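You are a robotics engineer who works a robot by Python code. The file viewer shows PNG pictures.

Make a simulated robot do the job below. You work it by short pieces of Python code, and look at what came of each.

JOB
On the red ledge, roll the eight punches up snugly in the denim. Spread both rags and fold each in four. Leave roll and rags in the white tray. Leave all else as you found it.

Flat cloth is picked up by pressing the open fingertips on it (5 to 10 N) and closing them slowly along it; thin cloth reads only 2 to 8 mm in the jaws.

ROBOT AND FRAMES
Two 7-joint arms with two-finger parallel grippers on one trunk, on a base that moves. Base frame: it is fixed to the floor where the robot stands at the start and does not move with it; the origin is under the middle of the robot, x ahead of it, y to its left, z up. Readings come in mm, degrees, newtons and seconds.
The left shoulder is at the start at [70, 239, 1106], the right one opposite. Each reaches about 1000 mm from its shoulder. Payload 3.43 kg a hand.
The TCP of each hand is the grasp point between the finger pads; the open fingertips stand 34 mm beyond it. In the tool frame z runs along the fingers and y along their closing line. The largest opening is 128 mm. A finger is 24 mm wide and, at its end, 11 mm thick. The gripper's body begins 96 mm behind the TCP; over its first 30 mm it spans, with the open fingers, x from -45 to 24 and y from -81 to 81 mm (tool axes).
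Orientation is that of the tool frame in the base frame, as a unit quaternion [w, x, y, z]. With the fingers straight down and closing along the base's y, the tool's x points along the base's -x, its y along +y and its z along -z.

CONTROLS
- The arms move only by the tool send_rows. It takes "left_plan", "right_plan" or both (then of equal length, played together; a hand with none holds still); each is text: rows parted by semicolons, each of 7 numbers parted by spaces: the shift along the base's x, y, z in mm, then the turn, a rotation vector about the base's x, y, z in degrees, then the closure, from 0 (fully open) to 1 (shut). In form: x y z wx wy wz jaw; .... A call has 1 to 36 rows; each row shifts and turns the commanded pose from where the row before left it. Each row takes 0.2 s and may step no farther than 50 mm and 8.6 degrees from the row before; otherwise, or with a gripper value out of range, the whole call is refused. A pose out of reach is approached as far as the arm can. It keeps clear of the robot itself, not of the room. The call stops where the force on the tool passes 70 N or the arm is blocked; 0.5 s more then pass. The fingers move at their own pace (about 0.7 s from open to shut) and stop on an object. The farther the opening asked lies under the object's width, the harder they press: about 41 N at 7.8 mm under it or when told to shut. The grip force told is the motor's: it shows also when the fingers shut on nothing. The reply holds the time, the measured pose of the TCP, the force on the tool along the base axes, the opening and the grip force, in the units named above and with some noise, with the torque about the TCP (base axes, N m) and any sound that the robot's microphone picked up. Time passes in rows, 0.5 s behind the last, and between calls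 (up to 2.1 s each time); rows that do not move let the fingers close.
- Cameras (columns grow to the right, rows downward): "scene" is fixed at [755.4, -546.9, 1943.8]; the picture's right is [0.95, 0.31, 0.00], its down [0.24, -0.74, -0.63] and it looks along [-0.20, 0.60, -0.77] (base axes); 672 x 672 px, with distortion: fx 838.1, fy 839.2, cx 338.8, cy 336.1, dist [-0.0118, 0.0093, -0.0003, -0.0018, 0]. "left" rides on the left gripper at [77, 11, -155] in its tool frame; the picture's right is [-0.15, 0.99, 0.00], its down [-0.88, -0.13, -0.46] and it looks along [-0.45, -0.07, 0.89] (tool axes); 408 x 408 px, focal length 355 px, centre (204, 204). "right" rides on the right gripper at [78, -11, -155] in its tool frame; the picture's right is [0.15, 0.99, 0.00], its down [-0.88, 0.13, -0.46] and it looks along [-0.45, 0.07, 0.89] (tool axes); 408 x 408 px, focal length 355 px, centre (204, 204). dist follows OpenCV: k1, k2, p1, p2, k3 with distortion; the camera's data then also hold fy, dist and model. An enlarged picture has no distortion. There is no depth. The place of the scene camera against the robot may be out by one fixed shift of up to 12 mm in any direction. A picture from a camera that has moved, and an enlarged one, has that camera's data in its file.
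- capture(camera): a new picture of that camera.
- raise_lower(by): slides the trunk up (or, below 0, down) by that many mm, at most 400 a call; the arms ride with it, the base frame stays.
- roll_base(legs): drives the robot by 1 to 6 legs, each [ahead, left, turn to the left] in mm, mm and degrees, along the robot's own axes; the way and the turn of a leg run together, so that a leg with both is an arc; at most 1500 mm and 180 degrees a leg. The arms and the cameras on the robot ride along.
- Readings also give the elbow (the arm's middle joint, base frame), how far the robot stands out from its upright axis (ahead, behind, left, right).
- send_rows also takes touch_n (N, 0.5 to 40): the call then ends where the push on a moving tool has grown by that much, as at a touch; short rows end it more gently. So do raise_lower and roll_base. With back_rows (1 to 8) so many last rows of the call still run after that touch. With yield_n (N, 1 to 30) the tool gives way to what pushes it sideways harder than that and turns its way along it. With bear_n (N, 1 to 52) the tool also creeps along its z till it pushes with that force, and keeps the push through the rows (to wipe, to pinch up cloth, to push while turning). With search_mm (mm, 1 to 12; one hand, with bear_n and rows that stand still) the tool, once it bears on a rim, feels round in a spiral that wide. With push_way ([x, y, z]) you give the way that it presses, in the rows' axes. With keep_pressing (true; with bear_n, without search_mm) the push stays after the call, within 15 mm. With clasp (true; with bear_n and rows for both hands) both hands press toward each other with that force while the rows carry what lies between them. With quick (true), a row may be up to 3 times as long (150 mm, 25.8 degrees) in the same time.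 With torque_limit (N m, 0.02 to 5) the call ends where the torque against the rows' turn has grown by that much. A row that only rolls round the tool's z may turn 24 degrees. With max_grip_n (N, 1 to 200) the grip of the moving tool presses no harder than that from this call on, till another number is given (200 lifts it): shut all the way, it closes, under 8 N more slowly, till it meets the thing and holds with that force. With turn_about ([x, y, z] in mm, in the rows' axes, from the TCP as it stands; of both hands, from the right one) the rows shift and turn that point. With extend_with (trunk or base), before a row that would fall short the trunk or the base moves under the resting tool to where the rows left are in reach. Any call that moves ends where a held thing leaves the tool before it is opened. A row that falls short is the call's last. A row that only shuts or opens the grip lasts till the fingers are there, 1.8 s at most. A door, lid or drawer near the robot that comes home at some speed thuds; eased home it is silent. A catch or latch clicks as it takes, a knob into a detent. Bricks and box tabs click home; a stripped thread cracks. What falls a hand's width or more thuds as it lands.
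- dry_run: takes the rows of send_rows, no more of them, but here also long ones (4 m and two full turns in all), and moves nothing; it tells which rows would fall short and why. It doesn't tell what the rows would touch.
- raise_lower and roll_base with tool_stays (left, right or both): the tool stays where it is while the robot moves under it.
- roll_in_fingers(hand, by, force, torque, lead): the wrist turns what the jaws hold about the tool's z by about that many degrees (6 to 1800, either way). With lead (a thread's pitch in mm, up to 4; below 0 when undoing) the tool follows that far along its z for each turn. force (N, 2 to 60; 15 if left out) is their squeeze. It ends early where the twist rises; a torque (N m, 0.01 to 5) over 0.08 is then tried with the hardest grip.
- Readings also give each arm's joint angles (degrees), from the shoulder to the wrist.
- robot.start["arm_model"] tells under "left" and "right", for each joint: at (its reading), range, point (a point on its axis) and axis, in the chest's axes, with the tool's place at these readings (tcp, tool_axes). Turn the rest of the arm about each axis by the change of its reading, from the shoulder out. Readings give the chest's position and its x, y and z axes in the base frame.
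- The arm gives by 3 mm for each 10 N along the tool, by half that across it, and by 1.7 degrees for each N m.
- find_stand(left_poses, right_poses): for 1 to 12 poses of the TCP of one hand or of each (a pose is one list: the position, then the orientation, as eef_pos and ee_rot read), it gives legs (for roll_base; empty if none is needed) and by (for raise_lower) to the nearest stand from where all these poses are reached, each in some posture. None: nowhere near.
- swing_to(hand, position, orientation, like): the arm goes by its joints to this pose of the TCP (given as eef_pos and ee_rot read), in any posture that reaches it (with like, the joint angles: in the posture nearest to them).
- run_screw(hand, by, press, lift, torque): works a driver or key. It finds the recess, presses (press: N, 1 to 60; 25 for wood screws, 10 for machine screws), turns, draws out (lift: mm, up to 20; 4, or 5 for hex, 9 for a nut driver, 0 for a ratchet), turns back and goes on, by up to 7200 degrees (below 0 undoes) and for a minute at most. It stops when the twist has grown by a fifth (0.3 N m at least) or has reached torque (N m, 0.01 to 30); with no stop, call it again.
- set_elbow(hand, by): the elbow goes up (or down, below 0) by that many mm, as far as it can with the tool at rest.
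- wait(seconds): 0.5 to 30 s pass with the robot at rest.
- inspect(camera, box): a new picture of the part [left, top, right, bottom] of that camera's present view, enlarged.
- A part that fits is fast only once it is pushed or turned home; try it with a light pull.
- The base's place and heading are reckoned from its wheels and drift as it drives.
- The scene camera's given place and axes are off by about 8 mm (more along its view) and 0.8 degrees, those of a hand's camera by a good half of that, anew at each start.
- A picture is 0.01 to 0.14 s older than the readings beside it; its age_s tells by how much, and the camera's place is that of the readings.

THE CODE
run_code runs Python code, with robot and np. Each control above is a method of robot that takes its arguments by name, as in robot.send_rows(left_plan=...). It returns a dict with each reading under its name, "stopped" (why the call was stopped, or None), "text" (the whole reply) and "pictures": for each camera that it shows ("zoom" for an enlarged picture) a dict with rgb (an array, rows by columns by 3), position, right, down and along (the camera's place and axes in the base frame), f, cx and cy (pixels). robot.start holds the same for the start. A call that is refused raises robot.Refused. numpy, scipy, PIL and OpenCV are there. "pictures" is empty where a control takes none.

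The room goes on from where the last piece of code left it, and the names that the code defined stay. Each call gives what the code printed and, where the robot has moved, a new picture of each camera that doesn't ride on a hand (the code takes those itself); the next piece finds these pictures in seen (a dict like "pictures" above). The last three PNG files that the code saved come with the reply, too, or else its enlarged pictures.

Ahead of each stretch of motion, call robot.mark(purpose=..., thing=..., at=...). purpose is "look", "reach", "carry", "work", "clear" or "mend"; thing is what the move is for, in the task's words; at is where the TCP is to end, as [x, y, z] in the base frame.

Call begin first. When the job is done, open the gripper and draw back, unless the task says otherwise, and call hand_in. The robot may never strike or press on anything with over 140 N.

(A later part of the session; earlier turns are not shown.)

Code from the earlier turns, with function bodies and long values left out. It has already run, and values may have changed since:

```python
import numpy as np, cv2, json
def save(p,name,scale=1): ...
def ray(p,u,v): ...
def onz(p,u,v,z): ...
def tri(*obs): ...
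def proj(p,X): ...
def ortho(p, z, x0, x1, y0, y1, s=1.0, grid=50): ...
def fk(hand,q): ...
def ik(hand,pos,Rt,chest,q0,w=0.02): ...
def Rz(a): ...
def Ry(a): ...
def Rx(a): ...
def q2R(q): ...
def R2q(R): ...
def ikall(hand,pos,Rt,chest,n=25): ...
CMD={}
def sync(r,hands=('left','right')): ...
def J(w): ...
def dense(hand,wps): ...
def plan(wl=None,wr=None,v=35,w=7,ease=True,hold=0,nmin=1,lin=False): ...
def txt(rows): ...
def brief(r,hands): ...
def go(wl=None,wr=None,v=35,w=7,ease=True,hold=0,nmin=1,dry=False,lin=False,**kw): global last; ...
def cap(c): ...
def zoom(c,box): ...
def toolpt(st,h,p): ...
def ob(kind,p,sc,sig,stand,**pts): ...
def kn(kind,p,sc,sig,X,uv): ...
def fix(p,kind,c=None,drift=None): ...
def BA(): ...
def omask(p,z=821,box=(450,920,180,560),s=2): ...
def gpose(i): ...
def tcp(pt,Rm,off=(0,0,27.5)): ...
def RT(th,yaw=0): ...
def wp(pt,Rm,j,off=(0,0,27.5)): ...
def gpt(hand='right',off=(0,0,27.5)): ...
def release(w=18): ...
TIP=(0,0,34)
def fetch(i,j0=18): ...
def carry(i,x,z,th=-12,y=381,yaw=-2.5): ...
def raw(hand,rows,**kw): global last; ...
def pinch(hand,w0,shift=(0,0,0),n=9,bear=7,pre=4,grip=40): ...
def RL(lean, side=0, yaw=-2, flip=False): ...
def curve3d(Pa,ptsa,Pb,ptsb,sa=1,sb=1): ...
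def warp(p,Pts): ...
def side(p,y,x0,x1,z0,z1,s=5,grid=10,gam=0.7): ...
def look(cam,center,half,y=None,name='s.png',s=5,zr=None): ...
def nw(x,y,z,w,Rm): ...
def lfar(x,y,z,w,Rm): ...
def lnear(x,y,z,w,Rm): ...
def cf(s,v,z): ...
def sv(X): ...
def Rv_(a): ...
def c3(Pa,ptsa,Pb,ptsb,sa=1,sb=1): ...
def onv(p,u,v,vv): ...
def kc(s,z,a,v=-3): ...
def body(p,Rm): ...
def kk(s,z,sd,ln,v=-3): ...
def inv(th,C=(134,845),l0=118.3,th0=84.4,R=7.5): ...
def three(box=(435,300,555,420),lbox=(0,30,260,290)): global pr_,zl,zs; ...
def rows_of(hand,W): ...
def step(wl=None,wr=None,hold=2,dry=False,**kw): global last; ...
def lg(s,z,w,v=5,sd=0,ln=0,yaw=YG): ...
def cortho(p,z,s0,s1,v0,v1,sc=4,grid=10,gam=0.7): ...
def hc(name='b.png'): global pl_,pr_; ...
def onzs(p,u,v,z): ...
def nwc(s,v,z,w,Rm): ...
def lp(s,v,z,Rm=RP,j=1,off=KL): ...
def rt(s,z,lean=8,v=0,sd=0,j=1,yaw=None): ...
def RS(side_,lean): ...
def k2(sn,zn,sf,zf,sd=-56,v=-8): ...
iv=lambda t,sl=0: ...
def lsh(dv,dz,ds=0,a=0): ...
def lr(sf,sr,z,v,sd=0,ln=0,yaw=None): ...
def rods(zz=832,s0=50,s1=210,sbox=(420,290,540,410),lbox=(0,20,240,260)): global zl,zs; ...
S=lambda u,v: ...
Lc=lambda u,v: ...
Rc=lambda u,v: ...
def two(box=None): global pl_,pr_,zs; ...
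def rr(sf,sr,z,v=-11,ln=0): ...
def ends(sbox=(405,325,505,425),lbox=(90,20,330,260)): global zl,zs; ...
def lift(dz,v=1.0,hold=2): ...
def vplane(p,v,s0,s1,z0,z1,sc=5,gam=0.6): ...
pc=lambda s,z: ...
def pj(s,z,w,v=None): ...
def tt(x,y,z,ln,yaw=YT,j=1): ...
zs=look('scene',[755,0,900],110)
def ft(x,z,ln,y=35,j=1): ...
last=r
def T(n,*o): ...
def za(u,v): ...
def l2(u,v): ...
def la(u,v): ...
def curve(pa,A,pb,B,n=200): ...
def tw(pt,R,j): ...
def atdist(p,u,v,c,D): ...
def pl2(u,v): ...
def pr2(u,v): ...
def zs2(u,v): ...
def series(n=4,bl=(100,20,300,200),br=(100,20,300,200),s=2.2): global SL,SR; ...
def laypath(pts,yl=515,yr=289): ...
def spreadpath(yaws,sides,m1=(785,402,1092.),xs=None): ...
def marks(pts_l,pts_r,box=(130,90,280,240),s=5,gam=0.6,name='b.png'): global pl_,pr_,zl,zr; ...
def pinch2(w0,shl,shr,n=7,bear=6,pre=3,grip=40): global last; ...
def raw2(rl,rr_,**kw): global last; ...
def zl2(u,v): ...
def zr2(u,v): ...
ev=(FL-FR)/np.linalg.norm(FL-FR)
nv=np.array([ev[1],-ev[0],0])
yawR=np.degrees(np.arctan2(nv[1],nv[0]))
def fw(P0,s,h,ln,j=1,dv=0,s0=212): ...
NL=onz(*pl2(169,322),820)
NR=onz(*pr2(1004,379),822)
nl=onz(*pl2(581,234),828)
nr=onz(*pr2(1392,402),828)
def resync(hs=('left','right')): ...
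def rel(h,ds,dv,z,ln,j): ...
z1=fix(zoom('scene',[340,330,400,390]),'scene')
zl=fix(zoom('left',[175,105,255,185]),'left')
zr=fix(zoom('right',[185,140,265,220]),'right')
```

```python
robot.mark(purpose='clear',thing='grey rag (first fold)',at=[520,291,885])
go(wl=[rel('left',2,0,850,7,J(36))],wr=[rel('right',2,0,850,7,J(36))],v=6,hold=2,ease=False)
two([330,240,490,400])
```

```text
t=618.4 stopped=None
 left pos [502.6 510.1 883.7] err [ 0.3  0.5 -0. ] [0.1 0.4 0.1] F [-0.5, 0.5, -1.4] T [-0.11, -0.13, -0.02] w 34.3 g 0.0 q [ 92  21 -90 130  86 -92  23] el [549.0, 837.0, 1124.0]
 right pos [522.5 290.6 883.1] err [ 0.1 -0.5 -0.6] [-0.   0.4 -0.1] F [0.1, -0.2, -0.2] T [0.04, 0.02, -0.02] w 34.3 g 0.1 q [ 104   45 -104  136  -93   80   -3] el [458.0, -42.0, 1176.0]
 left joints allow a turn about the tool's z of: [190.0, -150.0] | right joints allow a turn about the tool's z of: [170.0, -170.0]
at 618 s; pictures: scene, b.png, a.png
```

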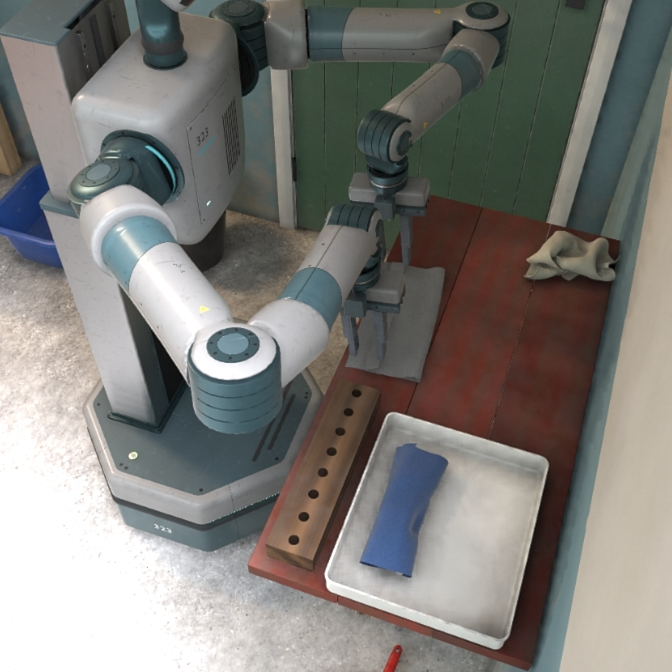

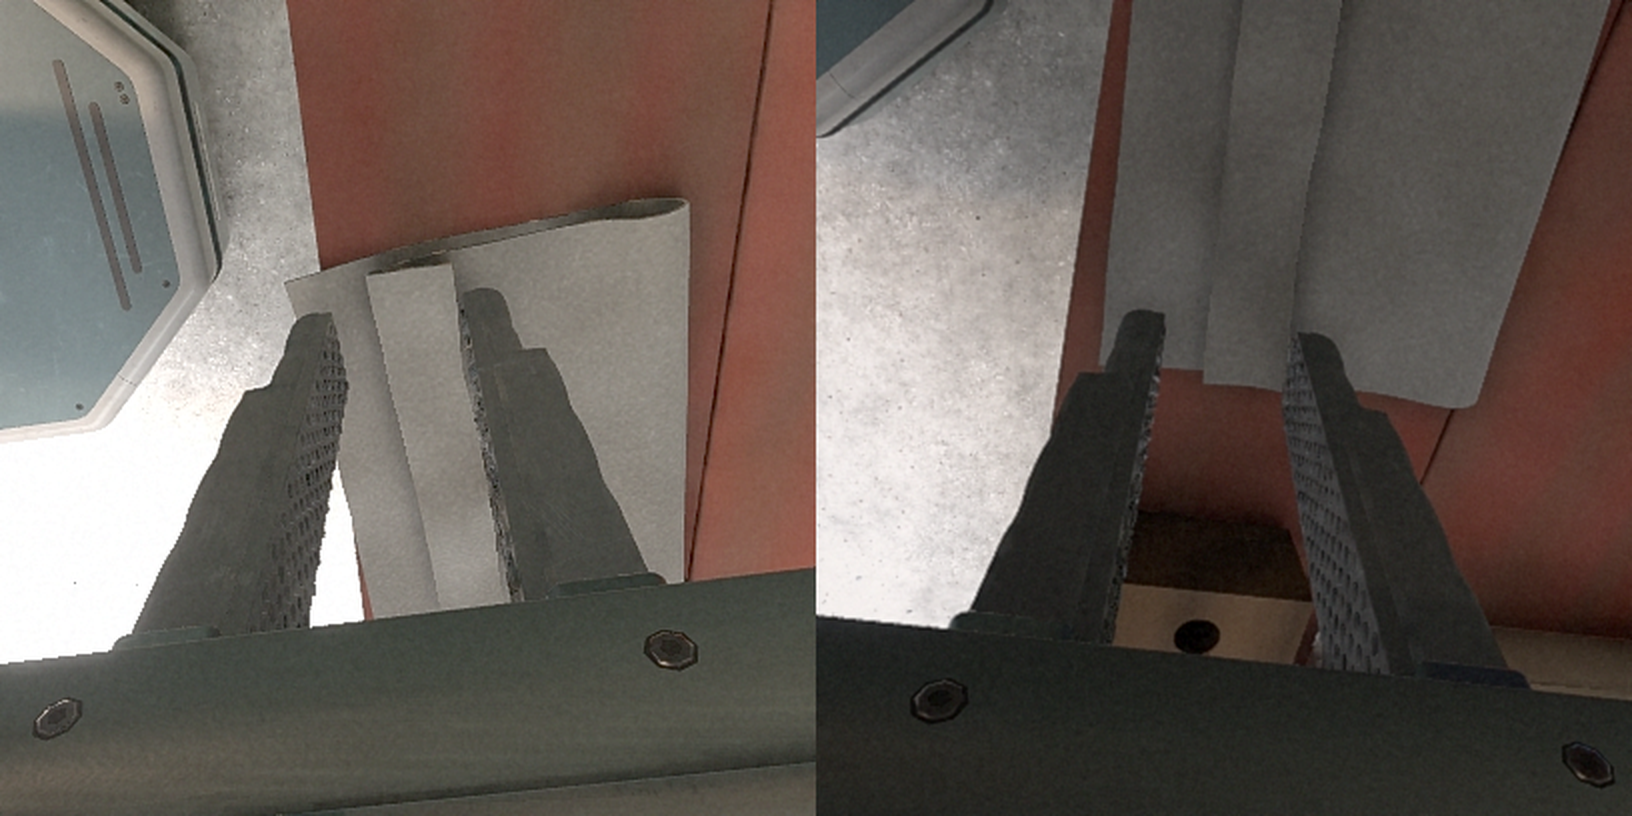

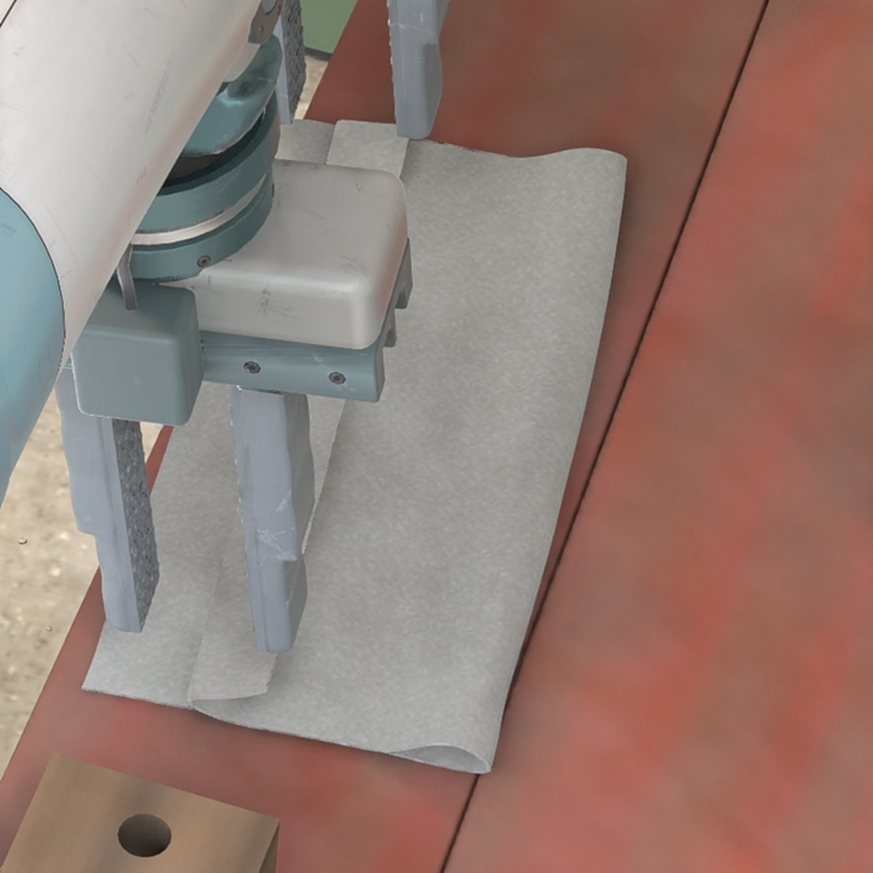

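```python
a1=T('L crease',pl2(367,273),zs2(336,121));a2=T('L free',pl2(452,265),zl2(612,350))
b1=T('R crease',pr2(1204,382),zs2(190,700))
o,d=ray(*zs2(266,693))
for z in (830,834,838): print(onz(zs,266/1.3,693/1.3,z), onz(*pl2(452,265),z), onz(*pr2(1298,330),z))
T('R free',zs2(266,693),pr2(1290,388))
NL=onz(*pl2(285,281),820);NR=onz(*zs2(83,688),822);print(NL,NR)
print(onz(*pl2(689,215),828),onz(*pr2(1478,400),828))
for h in ('left','right'): print(h,gpt(h,TIP))
```

```text
L crease [499.4 526.  828.2] [0.1, 0.1]
L free [525.  526.1 830. ] [0.0, 0.0]
R crease [526.7 274.1 827.5] [0.8, 0.8]
[549.1 282.6 830. ] [525.  526.1 830. ] [550.5 296.9 830. ]
[549.8 279.7 834. ] [524.3 527.2 834. ] [549.3 298.3 834. ]
[550.6 276.7 838. ] [523.7 528.4 838. ] [548.  299.6 838. ]
R free [550.8 279.3 835.1] [0.8, 0.8]
[474.  523.9 820. ] [493.6 272.1 822. ]
[599.5 533.  828. ] [619.2 282.3 828. ]
left [506.4 509.8 850. ]
right [526.6 291.4 850. ]
at 618 s; pictures: none, as the robot has not moved
```

```python
robot.mark(purpose='mend',thing='grey rag (folded-back hem)',at=[512,291,871])
yawR=5.0;nv=np.array([np.cos(np.radians(yawR)),np.sin(np.radians(yawR)),0]);ev=np.array([-nv[1],nv[0],0])
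def rear(base,ds,z,ln,w):
    a=np.radians(ln);A=np.array([base[0],base[1],0.])+ds*nv;A[2]=z
    return tw(A-(w/2)*(np.cos(a)*nv+np.array([0,0,np.sin(a)])),RL(ln,0,yaw=yawR),J(w))
BL=(526.5,511);BR=(549.5,293)
HP=[(7,840,-6,34),(5,827.5,-10,34),(-1.5,827.5,-10,34),(-5,832,-10,34),(-10,837,-10,34),(-17,838,-8,34),(-23,837,-4,34)]
go(wl=[rear(BL,*p) for p in HP],wr=[rear(BR,p[0],p[1]+1,*p[2:]) for p in HP],v=[8,6,3,3,3.5,4,4],w=4,lin=True,hold=1)
two([330,240,490,400])
```

```text
t=622.6 stopped=None
 left pos [489.6 508.7 872.4] err [0.5 1.  0.3] [0.3 0.1 0. ] F [0.1, 1.4, 0.0] T [-0.27, -0.01, 0.0] w 34.3 g 0.1 q [ 89  22 -89 125  94 -90  18] el [547.0, 845.0, 1103.0]
 right pos [512.7 289.9 872.4] err [ 0.6  0.2 -0.7] [-0.1  0.8  0. ] F [0.5, -0.5, 0.7] T [0.09, 0.1, -0.01] w 34.3 g 0.0 q [ 102   44 -104  130  -83   81  -11] el [466.0, -35.0, 1168.0]
 left joints allow a turn about the tool's z of: [190.0, -150.0] | right joints allow a turn about the tool's z of: [180.0, -160.0]
at 623 s; pictures: scene, b.png, a.png
```

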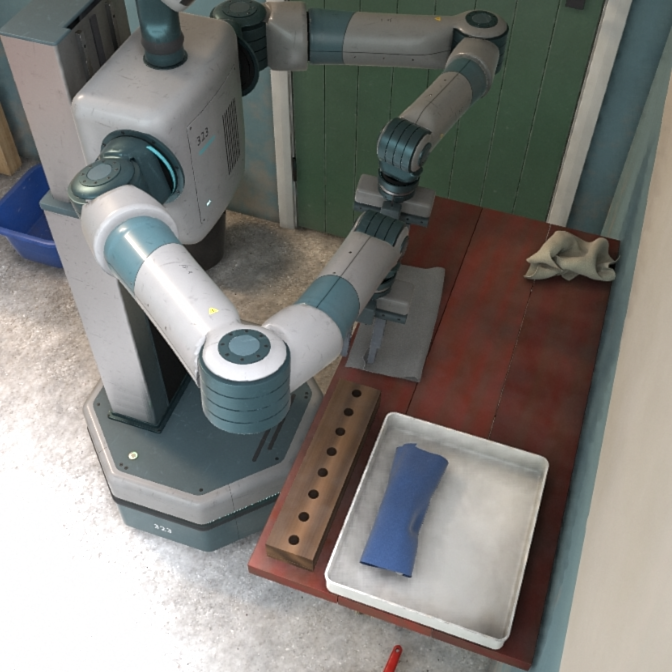

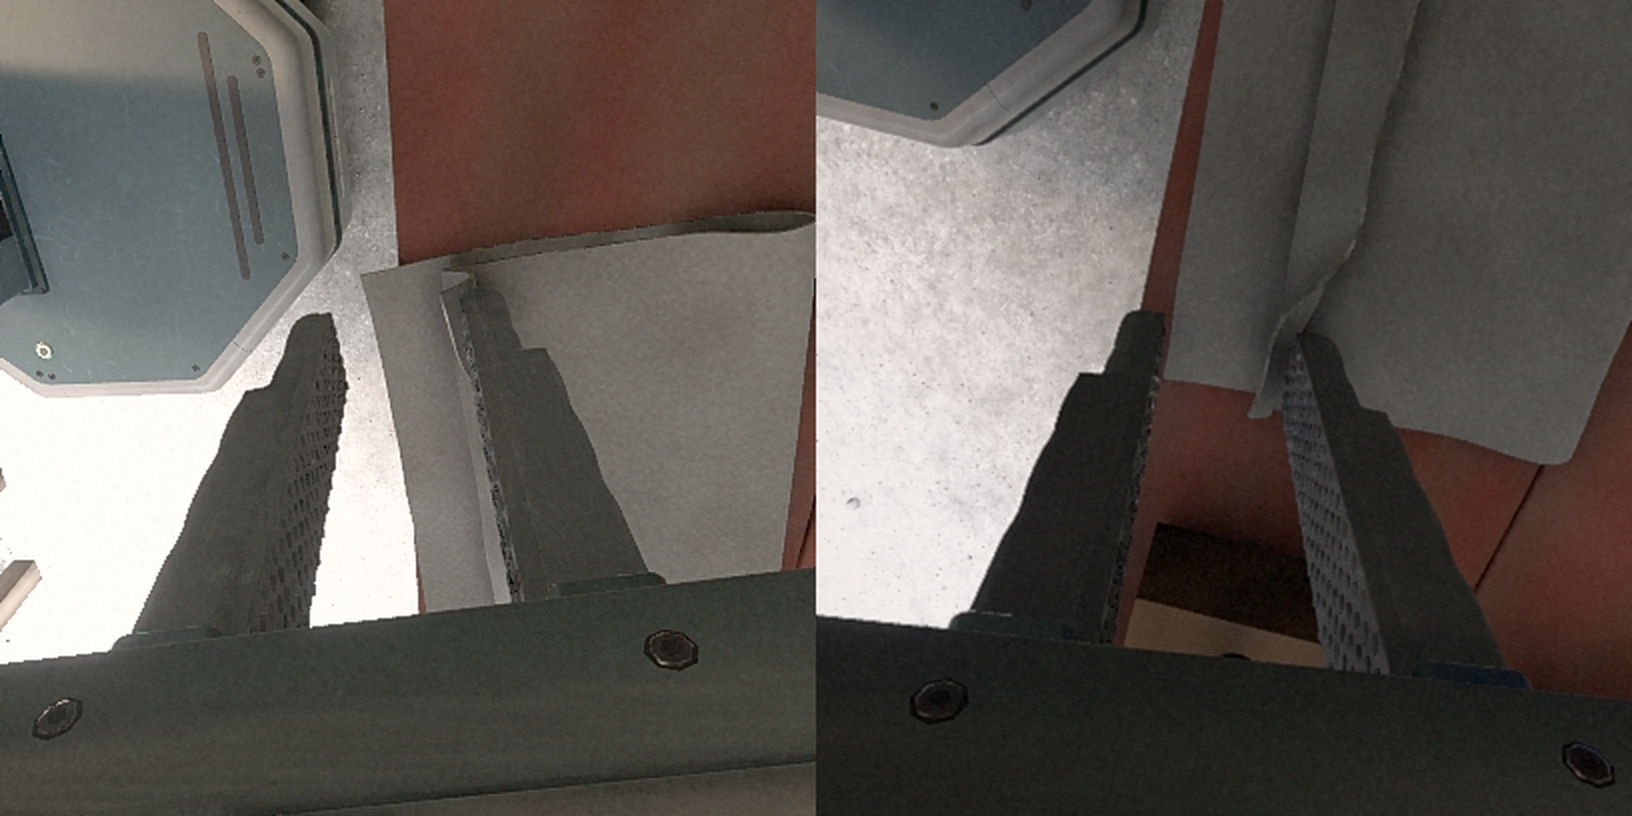

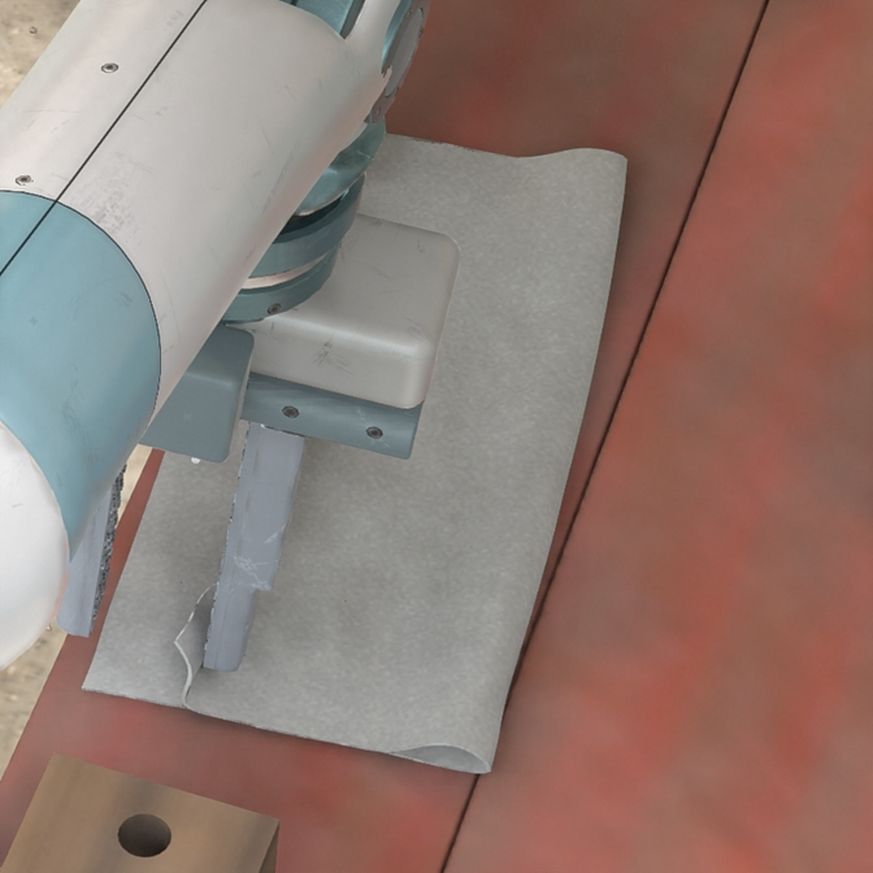

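```python
def both(P,**kw): return go(wl=[rear(BL,*p) for p in P],wr=[rear(BR,p[0],p[1]+1,*p[2:]) for p in P],**kw)
step(wl=[rear(BL,-24,836,0,w) for w in (27,20,13,6,0)],wr=[rear(BR,-24,837,0,w) for w in (27,20,13,6,0)],hold=2,max_grip_n=25)
go(wl=[rel('left',0,0.5,850,1,1),rel('left',1,1,872,3,1)],wr=[rel('right',0,-0.5,850,1,1),rel('right',1,-1,872,3,1)],v=10,hold=1)
two([330,240,490,400])
```

```text
t=624.0 stopped=None
 left pos [502.7 509.2 870.3] err [0.1 0.3 0.3] [ 0.4  0.1 -0.1] F [-0.2, 1.1, -0.3] T [-0.22, -0.04, 0.0] w 1.7 g 33.5 q [ 90  22 -90 126  90 -90  19] el [548.1, 843.0, 1110.0]
 right pos [525.8 291.  870.7] err [ 0.2  0.1 -0.3] [ 0.   0.7 -0.1] F [-0.6, -0.3, 0.7] T [0.05, -0.1, -0.01] w 1.7 g 33.1 q [ 102   44 -105  130  -87   79  -10] el [465.0, -36.1, 1170.0]
 left joints allow a turn about the tool's z of: [190.0, -150.0] | right joints allow a turn about the tool's z of: [180.0, -160.0]
t=625.8 stopped=None
 left pos [502.  510.8 905.6] err [ 0.3  1.  -0.4] [0.2 0.3 0.1] F [-0.5, 0.5, -1.4] T [-0.09, -0.11, -0.02] w 1.7 g 24.7 q [ 94  21 -88 127  92 -92  21] el [547.0, 842.0, 1137.0]
 right pos [525.1 290.1 905.4] err [ 0.2  0.3 -0.6] [-0.2  0.6  0.1] F [-0.5, 0.1, 0.0] T [0.01, -0.05, -0.01] w 2.0 g 25.0 q [ 106   45 -103  132  -85   81   -8] el [457.0, -41.0, 1189.0]
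 left joints allow a turn about the tool's z of: [190.0, -150.0] | right joints allow a turn about the tool's z of: [180.0, -160.0]
at 626 s; pictures: scene, b.png, a.png
```

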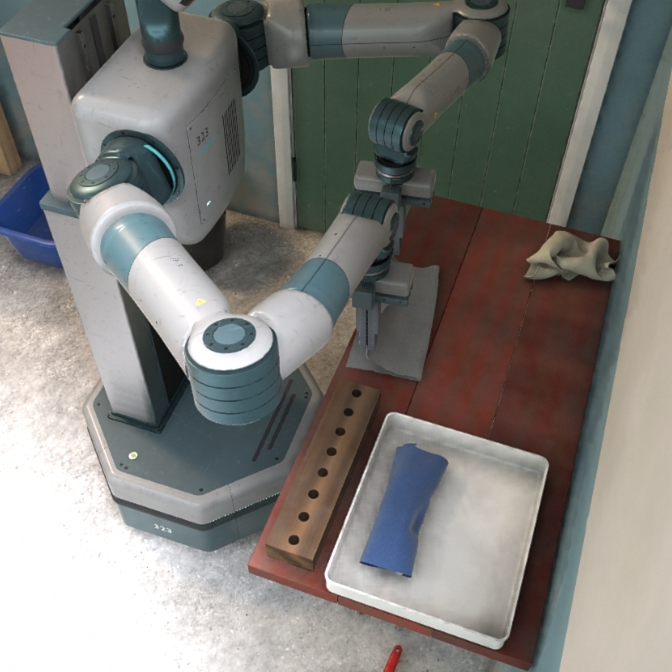

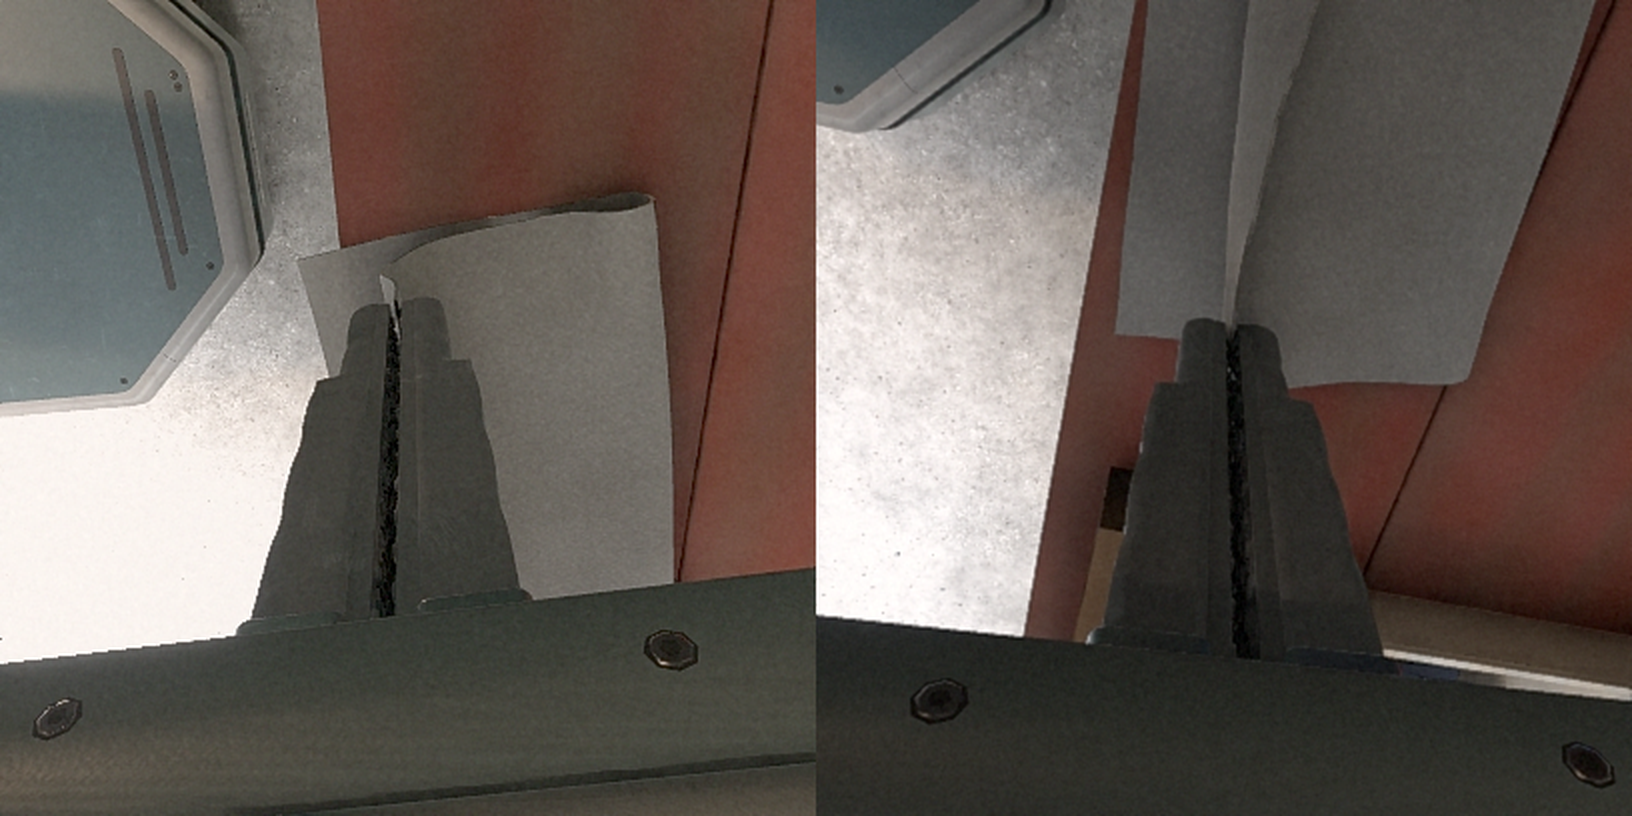

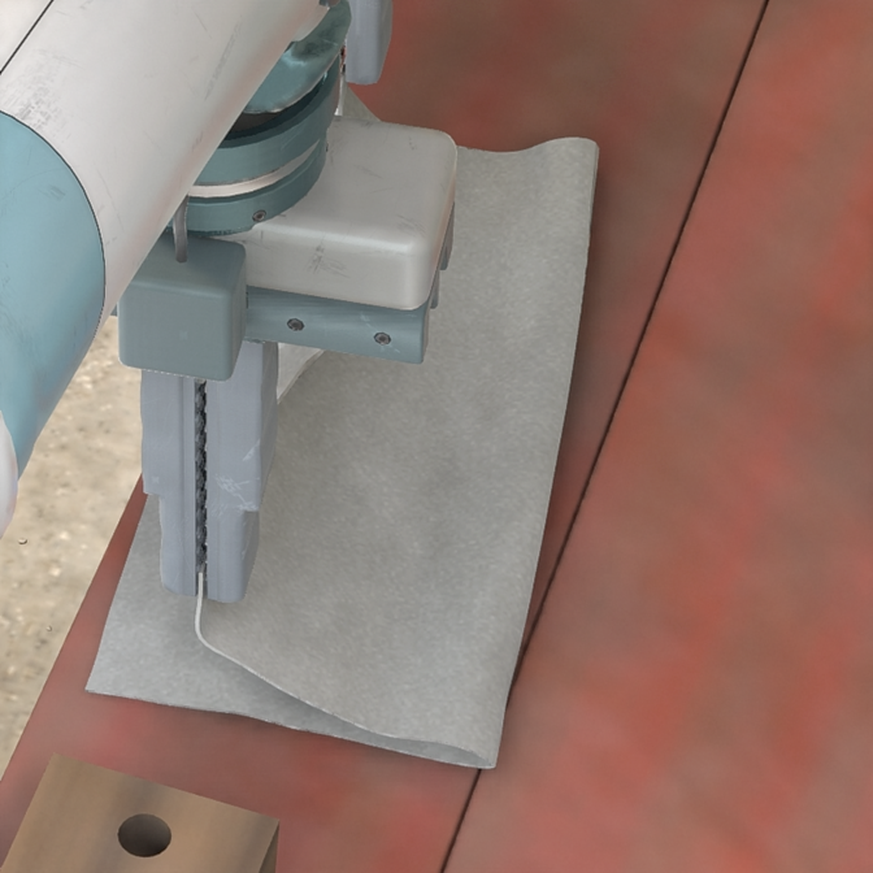

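```python
def rel(h,ds,dv,z,ln,j,side=0):
    p=gpt(h,TIP)+ds*nv+dv*ev;p[2]=z;return tw(p,RL(ln,side,yaw=yawR),j)
go(wl=[rel('left',8,3,880,10,1,-7)],wr=[rel('right',6,-3,880,10,1,7)],v=4,w=2.5,hold=2)
two([330,240,490,400])
```

```text
t=627.7 stopped=None
 left pos [505.4 517.2 913. ] err [ 0.4 -0.  -0.2] [0.3 0.6 0. ] F [0.2, 0.1, -1.7] T [-0.03, -0.02, -0.04] w 1.7 g 25.0 q [ 94  25 -87 134  84 -89  24] el [537.0, 870.0, 1136.0]
 right pos [527.3 282.9 912.6] err [-0.1 -0.1 -0.6] [ 0.   0.4 -0.1] F [0.3, -0.4, -0.2] T [0.1, 0.09, 0.03] w 2.0 g 25.3 q [ 105   52 -101  137  -91   75   -8] el [422.0, -79.0, 1179.0]
 left joints allow a turn about the tool's z of: [190.0, -150.0] | right joints allow a turn about the tool's z of: [180.0, -160.0]
at 628 s; pictures: scene, b.png, a.png
```

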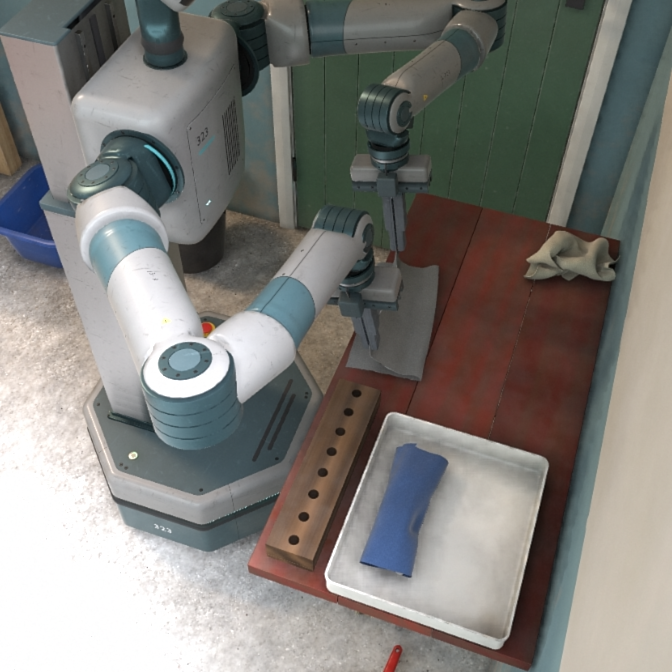

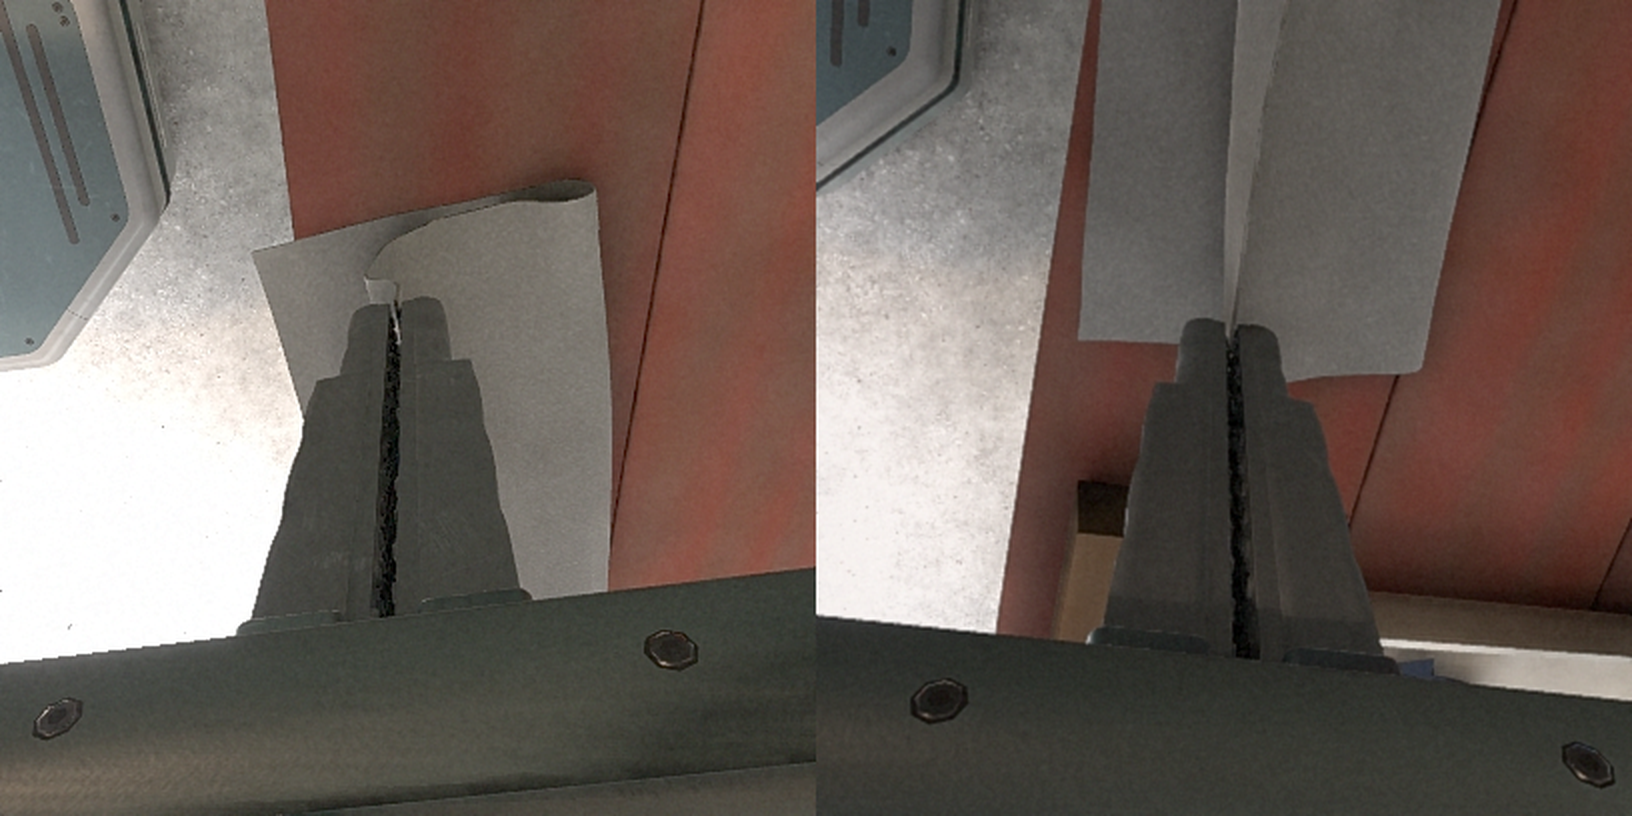

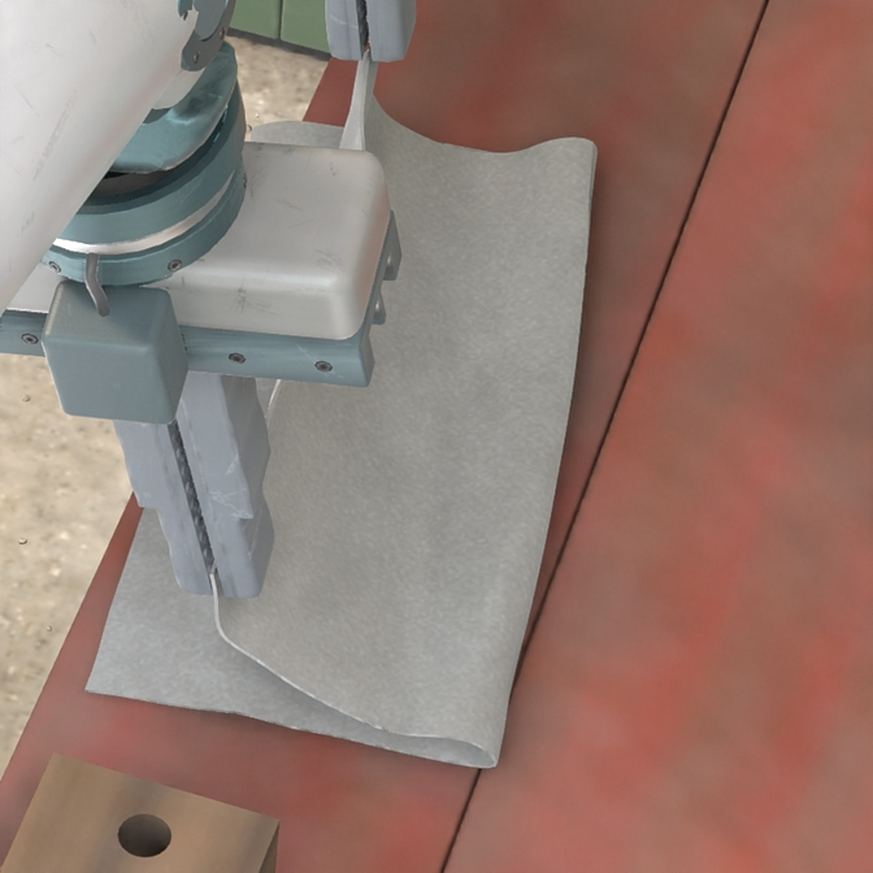

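```python
NL=onz(*pl2(253,252),820);NR=onz(*pr2(1079,339),822);print(NL,NR,np.linalg.norm(NL-NR))
print(onz(*pl2(596,195),828),onz(*pr2(1423,365),828))
ev=(NL-NR)*[1,1,0];ev/=np.linalg.norm(ev);nv=np.array([ev[1],-ev[0],0]);yawR=np.degrees(np.arctan2(nv[1],nv[0]));print(yawR)
mid=(NL+NR)/2;D=np.linalg.norm(gpt('left',TIP)-gpt('right',TIP));print(D,(gpt('left',TIP)-mid)@nv,(gpt('right',TIP)-mid)@nv,(gpt('left',TIP)-mid)@ev,(gpt('right',TIP)-mid)@ev)
def hem(sg,s,z,ln,side,j=1,D=229.5):
    p=mid+s*nv+sg*D/2*ev;p[2]=z;return tw(p,RL(ln,-sg*side,yaw=yawR),j)
HP=[(46,868,9,6),(36,848,9,4),(22,833,9,3),(17,829,9,3)]
go(wl=[hem(1,*p) for p in HP],wr=[hem(-1,*p) for p in HP],v=[8,9,8,4],hold=1)
two([330,240,490,400])
```

```text
[470.8 523.6 820. ] [494.1 272.2 822. ] 252.55191218000886
[588.9 534.1 828. ] [621.3 284.3 828. ]
5.29276306040982
227.18307664904677 39.33177980319335 40.083494488061305 112.62781153093452 -114.55402145920405
t=630.2 stopped=None
 left pos [484.  515.5 863.6] err [0.7 0.5 1.1] [-0.   0.  -0.1] F [1.2, 0.3, 2.5] T [-0.11, -0.09, -0.02] w 2.0 g 26.1 q [ 90  22 -92 136  79 -90  29] el [547.0, 847.0, 1109.0]
 right pos [505.2 283.1 861.9] err [ 0.4  0.1 -0.6] [-0.2  0.6  0.1] F [0.7, 0.1, 1.0] T [0.09, 0.15, 0.04] w 2.0 g 24.7 q [ 101   48 -106  141 -100   76   -2] el [443.0, -63.0, 1158.0]
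 left joints allow a turn about the tool's z of: [200.0, -150.0] | right joints allow a turn about the tool's z of: [170.0, -170.0]
at 630 s; pictures: scene, b.png, a.png
```

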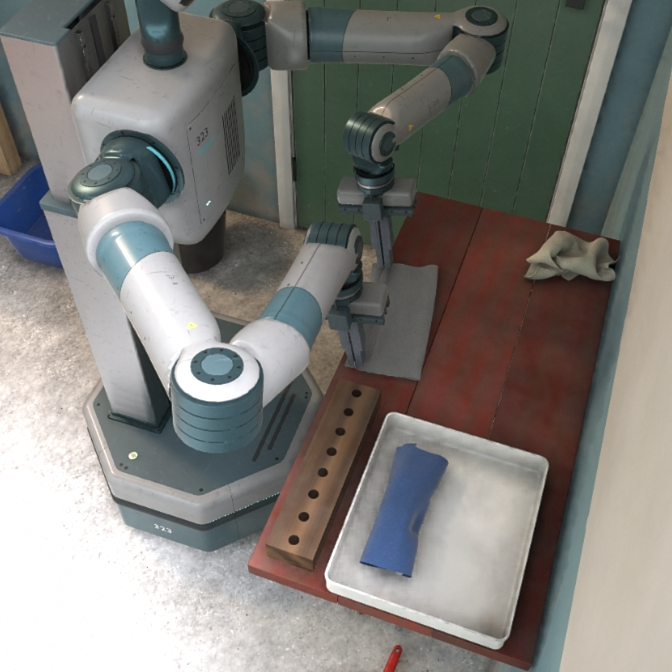

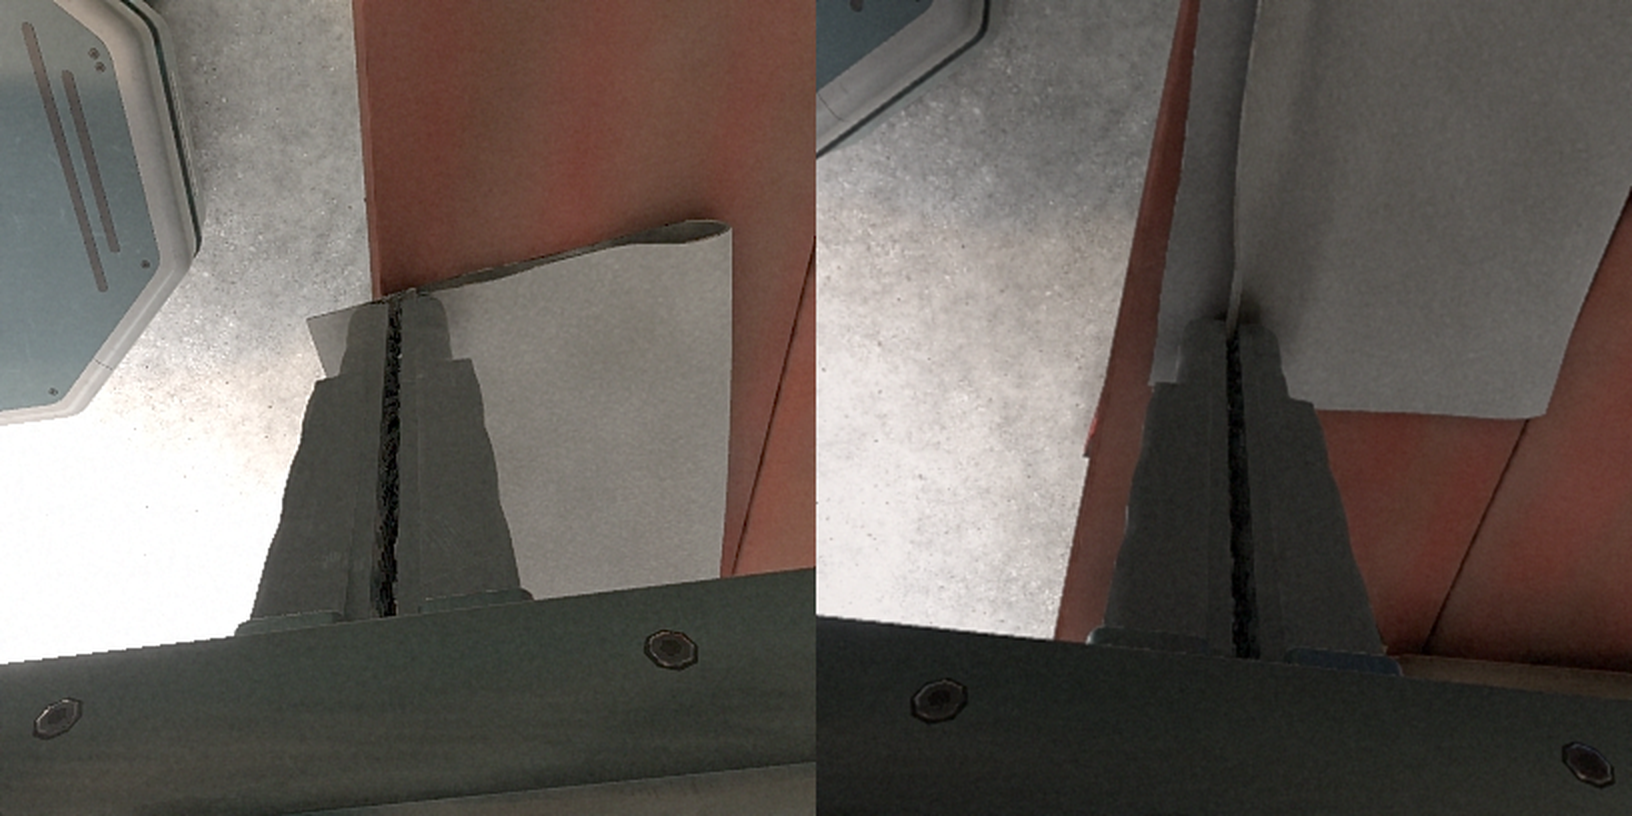

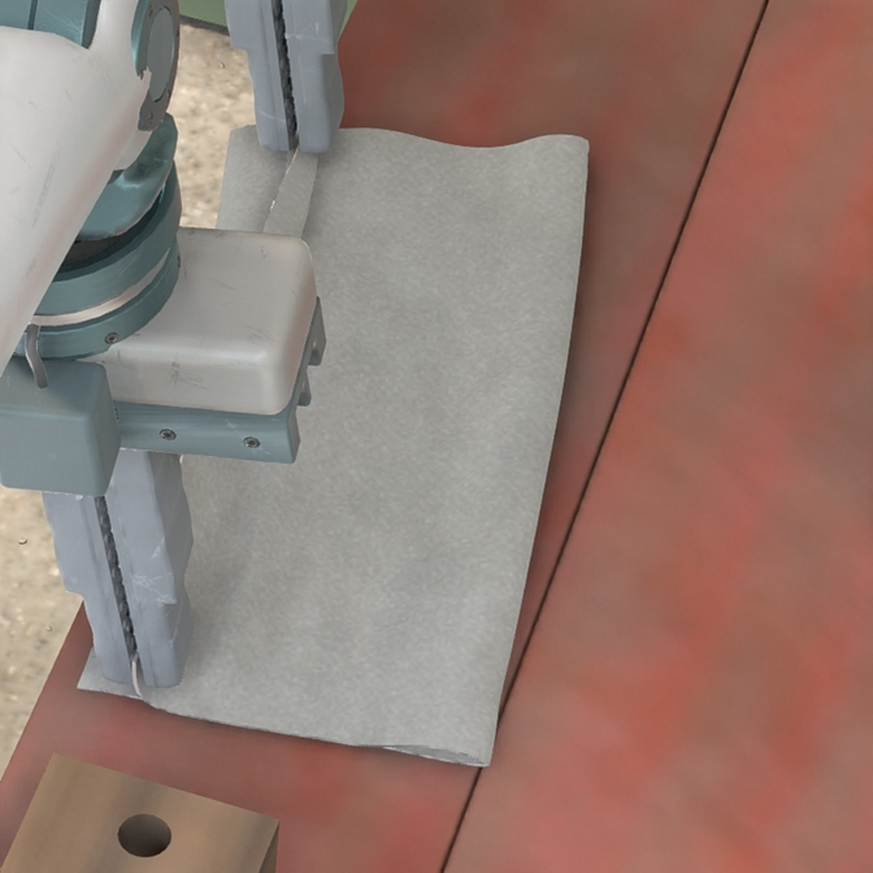

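```python
robot.mark(purpose='clear',thing='grey rag (first fold)',at=[520,283,915])
HP=[(8,831.5,5,2,J(18)),(1,831,2,1,J(24)),(-8,831,0,0,J(24)),(-8,850,0,0,J(26)),(10,880,0,0,J(30))]
go(wl=[hem(1,p[0],p[1]+1,*p[2:]) for p in HP],wr=[hem(-1,*p) for p in HP],v=[4,4,4,10,18],lin=True)
two([330,240,490,400])
```

```text
t=633.0 stopped=None
 left pos [481.6 513.8 915.1] err [-0.2  0.7  0.1] [0.4 0.3 0.1] F [-0.3, 1.0, -0.7] T [-0.2, -0.08, -0.02] w 29.2 g 0.1 q [ 94  22 -86 129  97 -92  22] el [546.0, 844.0, 1141.0]
 right pos [502.8 284.5 913.5] err [-0.2 -0.1 -0.5] [ 0.1  0.8 -0.2] F [-0.4, -0.2, -0.2] T [0.03, -0.08, -0.03] w 29.9 g 0.0 q [ 107   46 -102  134  -81   82   -8] el [450.0, -46.0, 1195.0]
 left joints allow a turn about the tool's z of: [190.0, -150.0] | right joints allow a turn about the tool's z of: [180.0, -160.0]
at 633 s; pictures: scene, b.png, a.png
```

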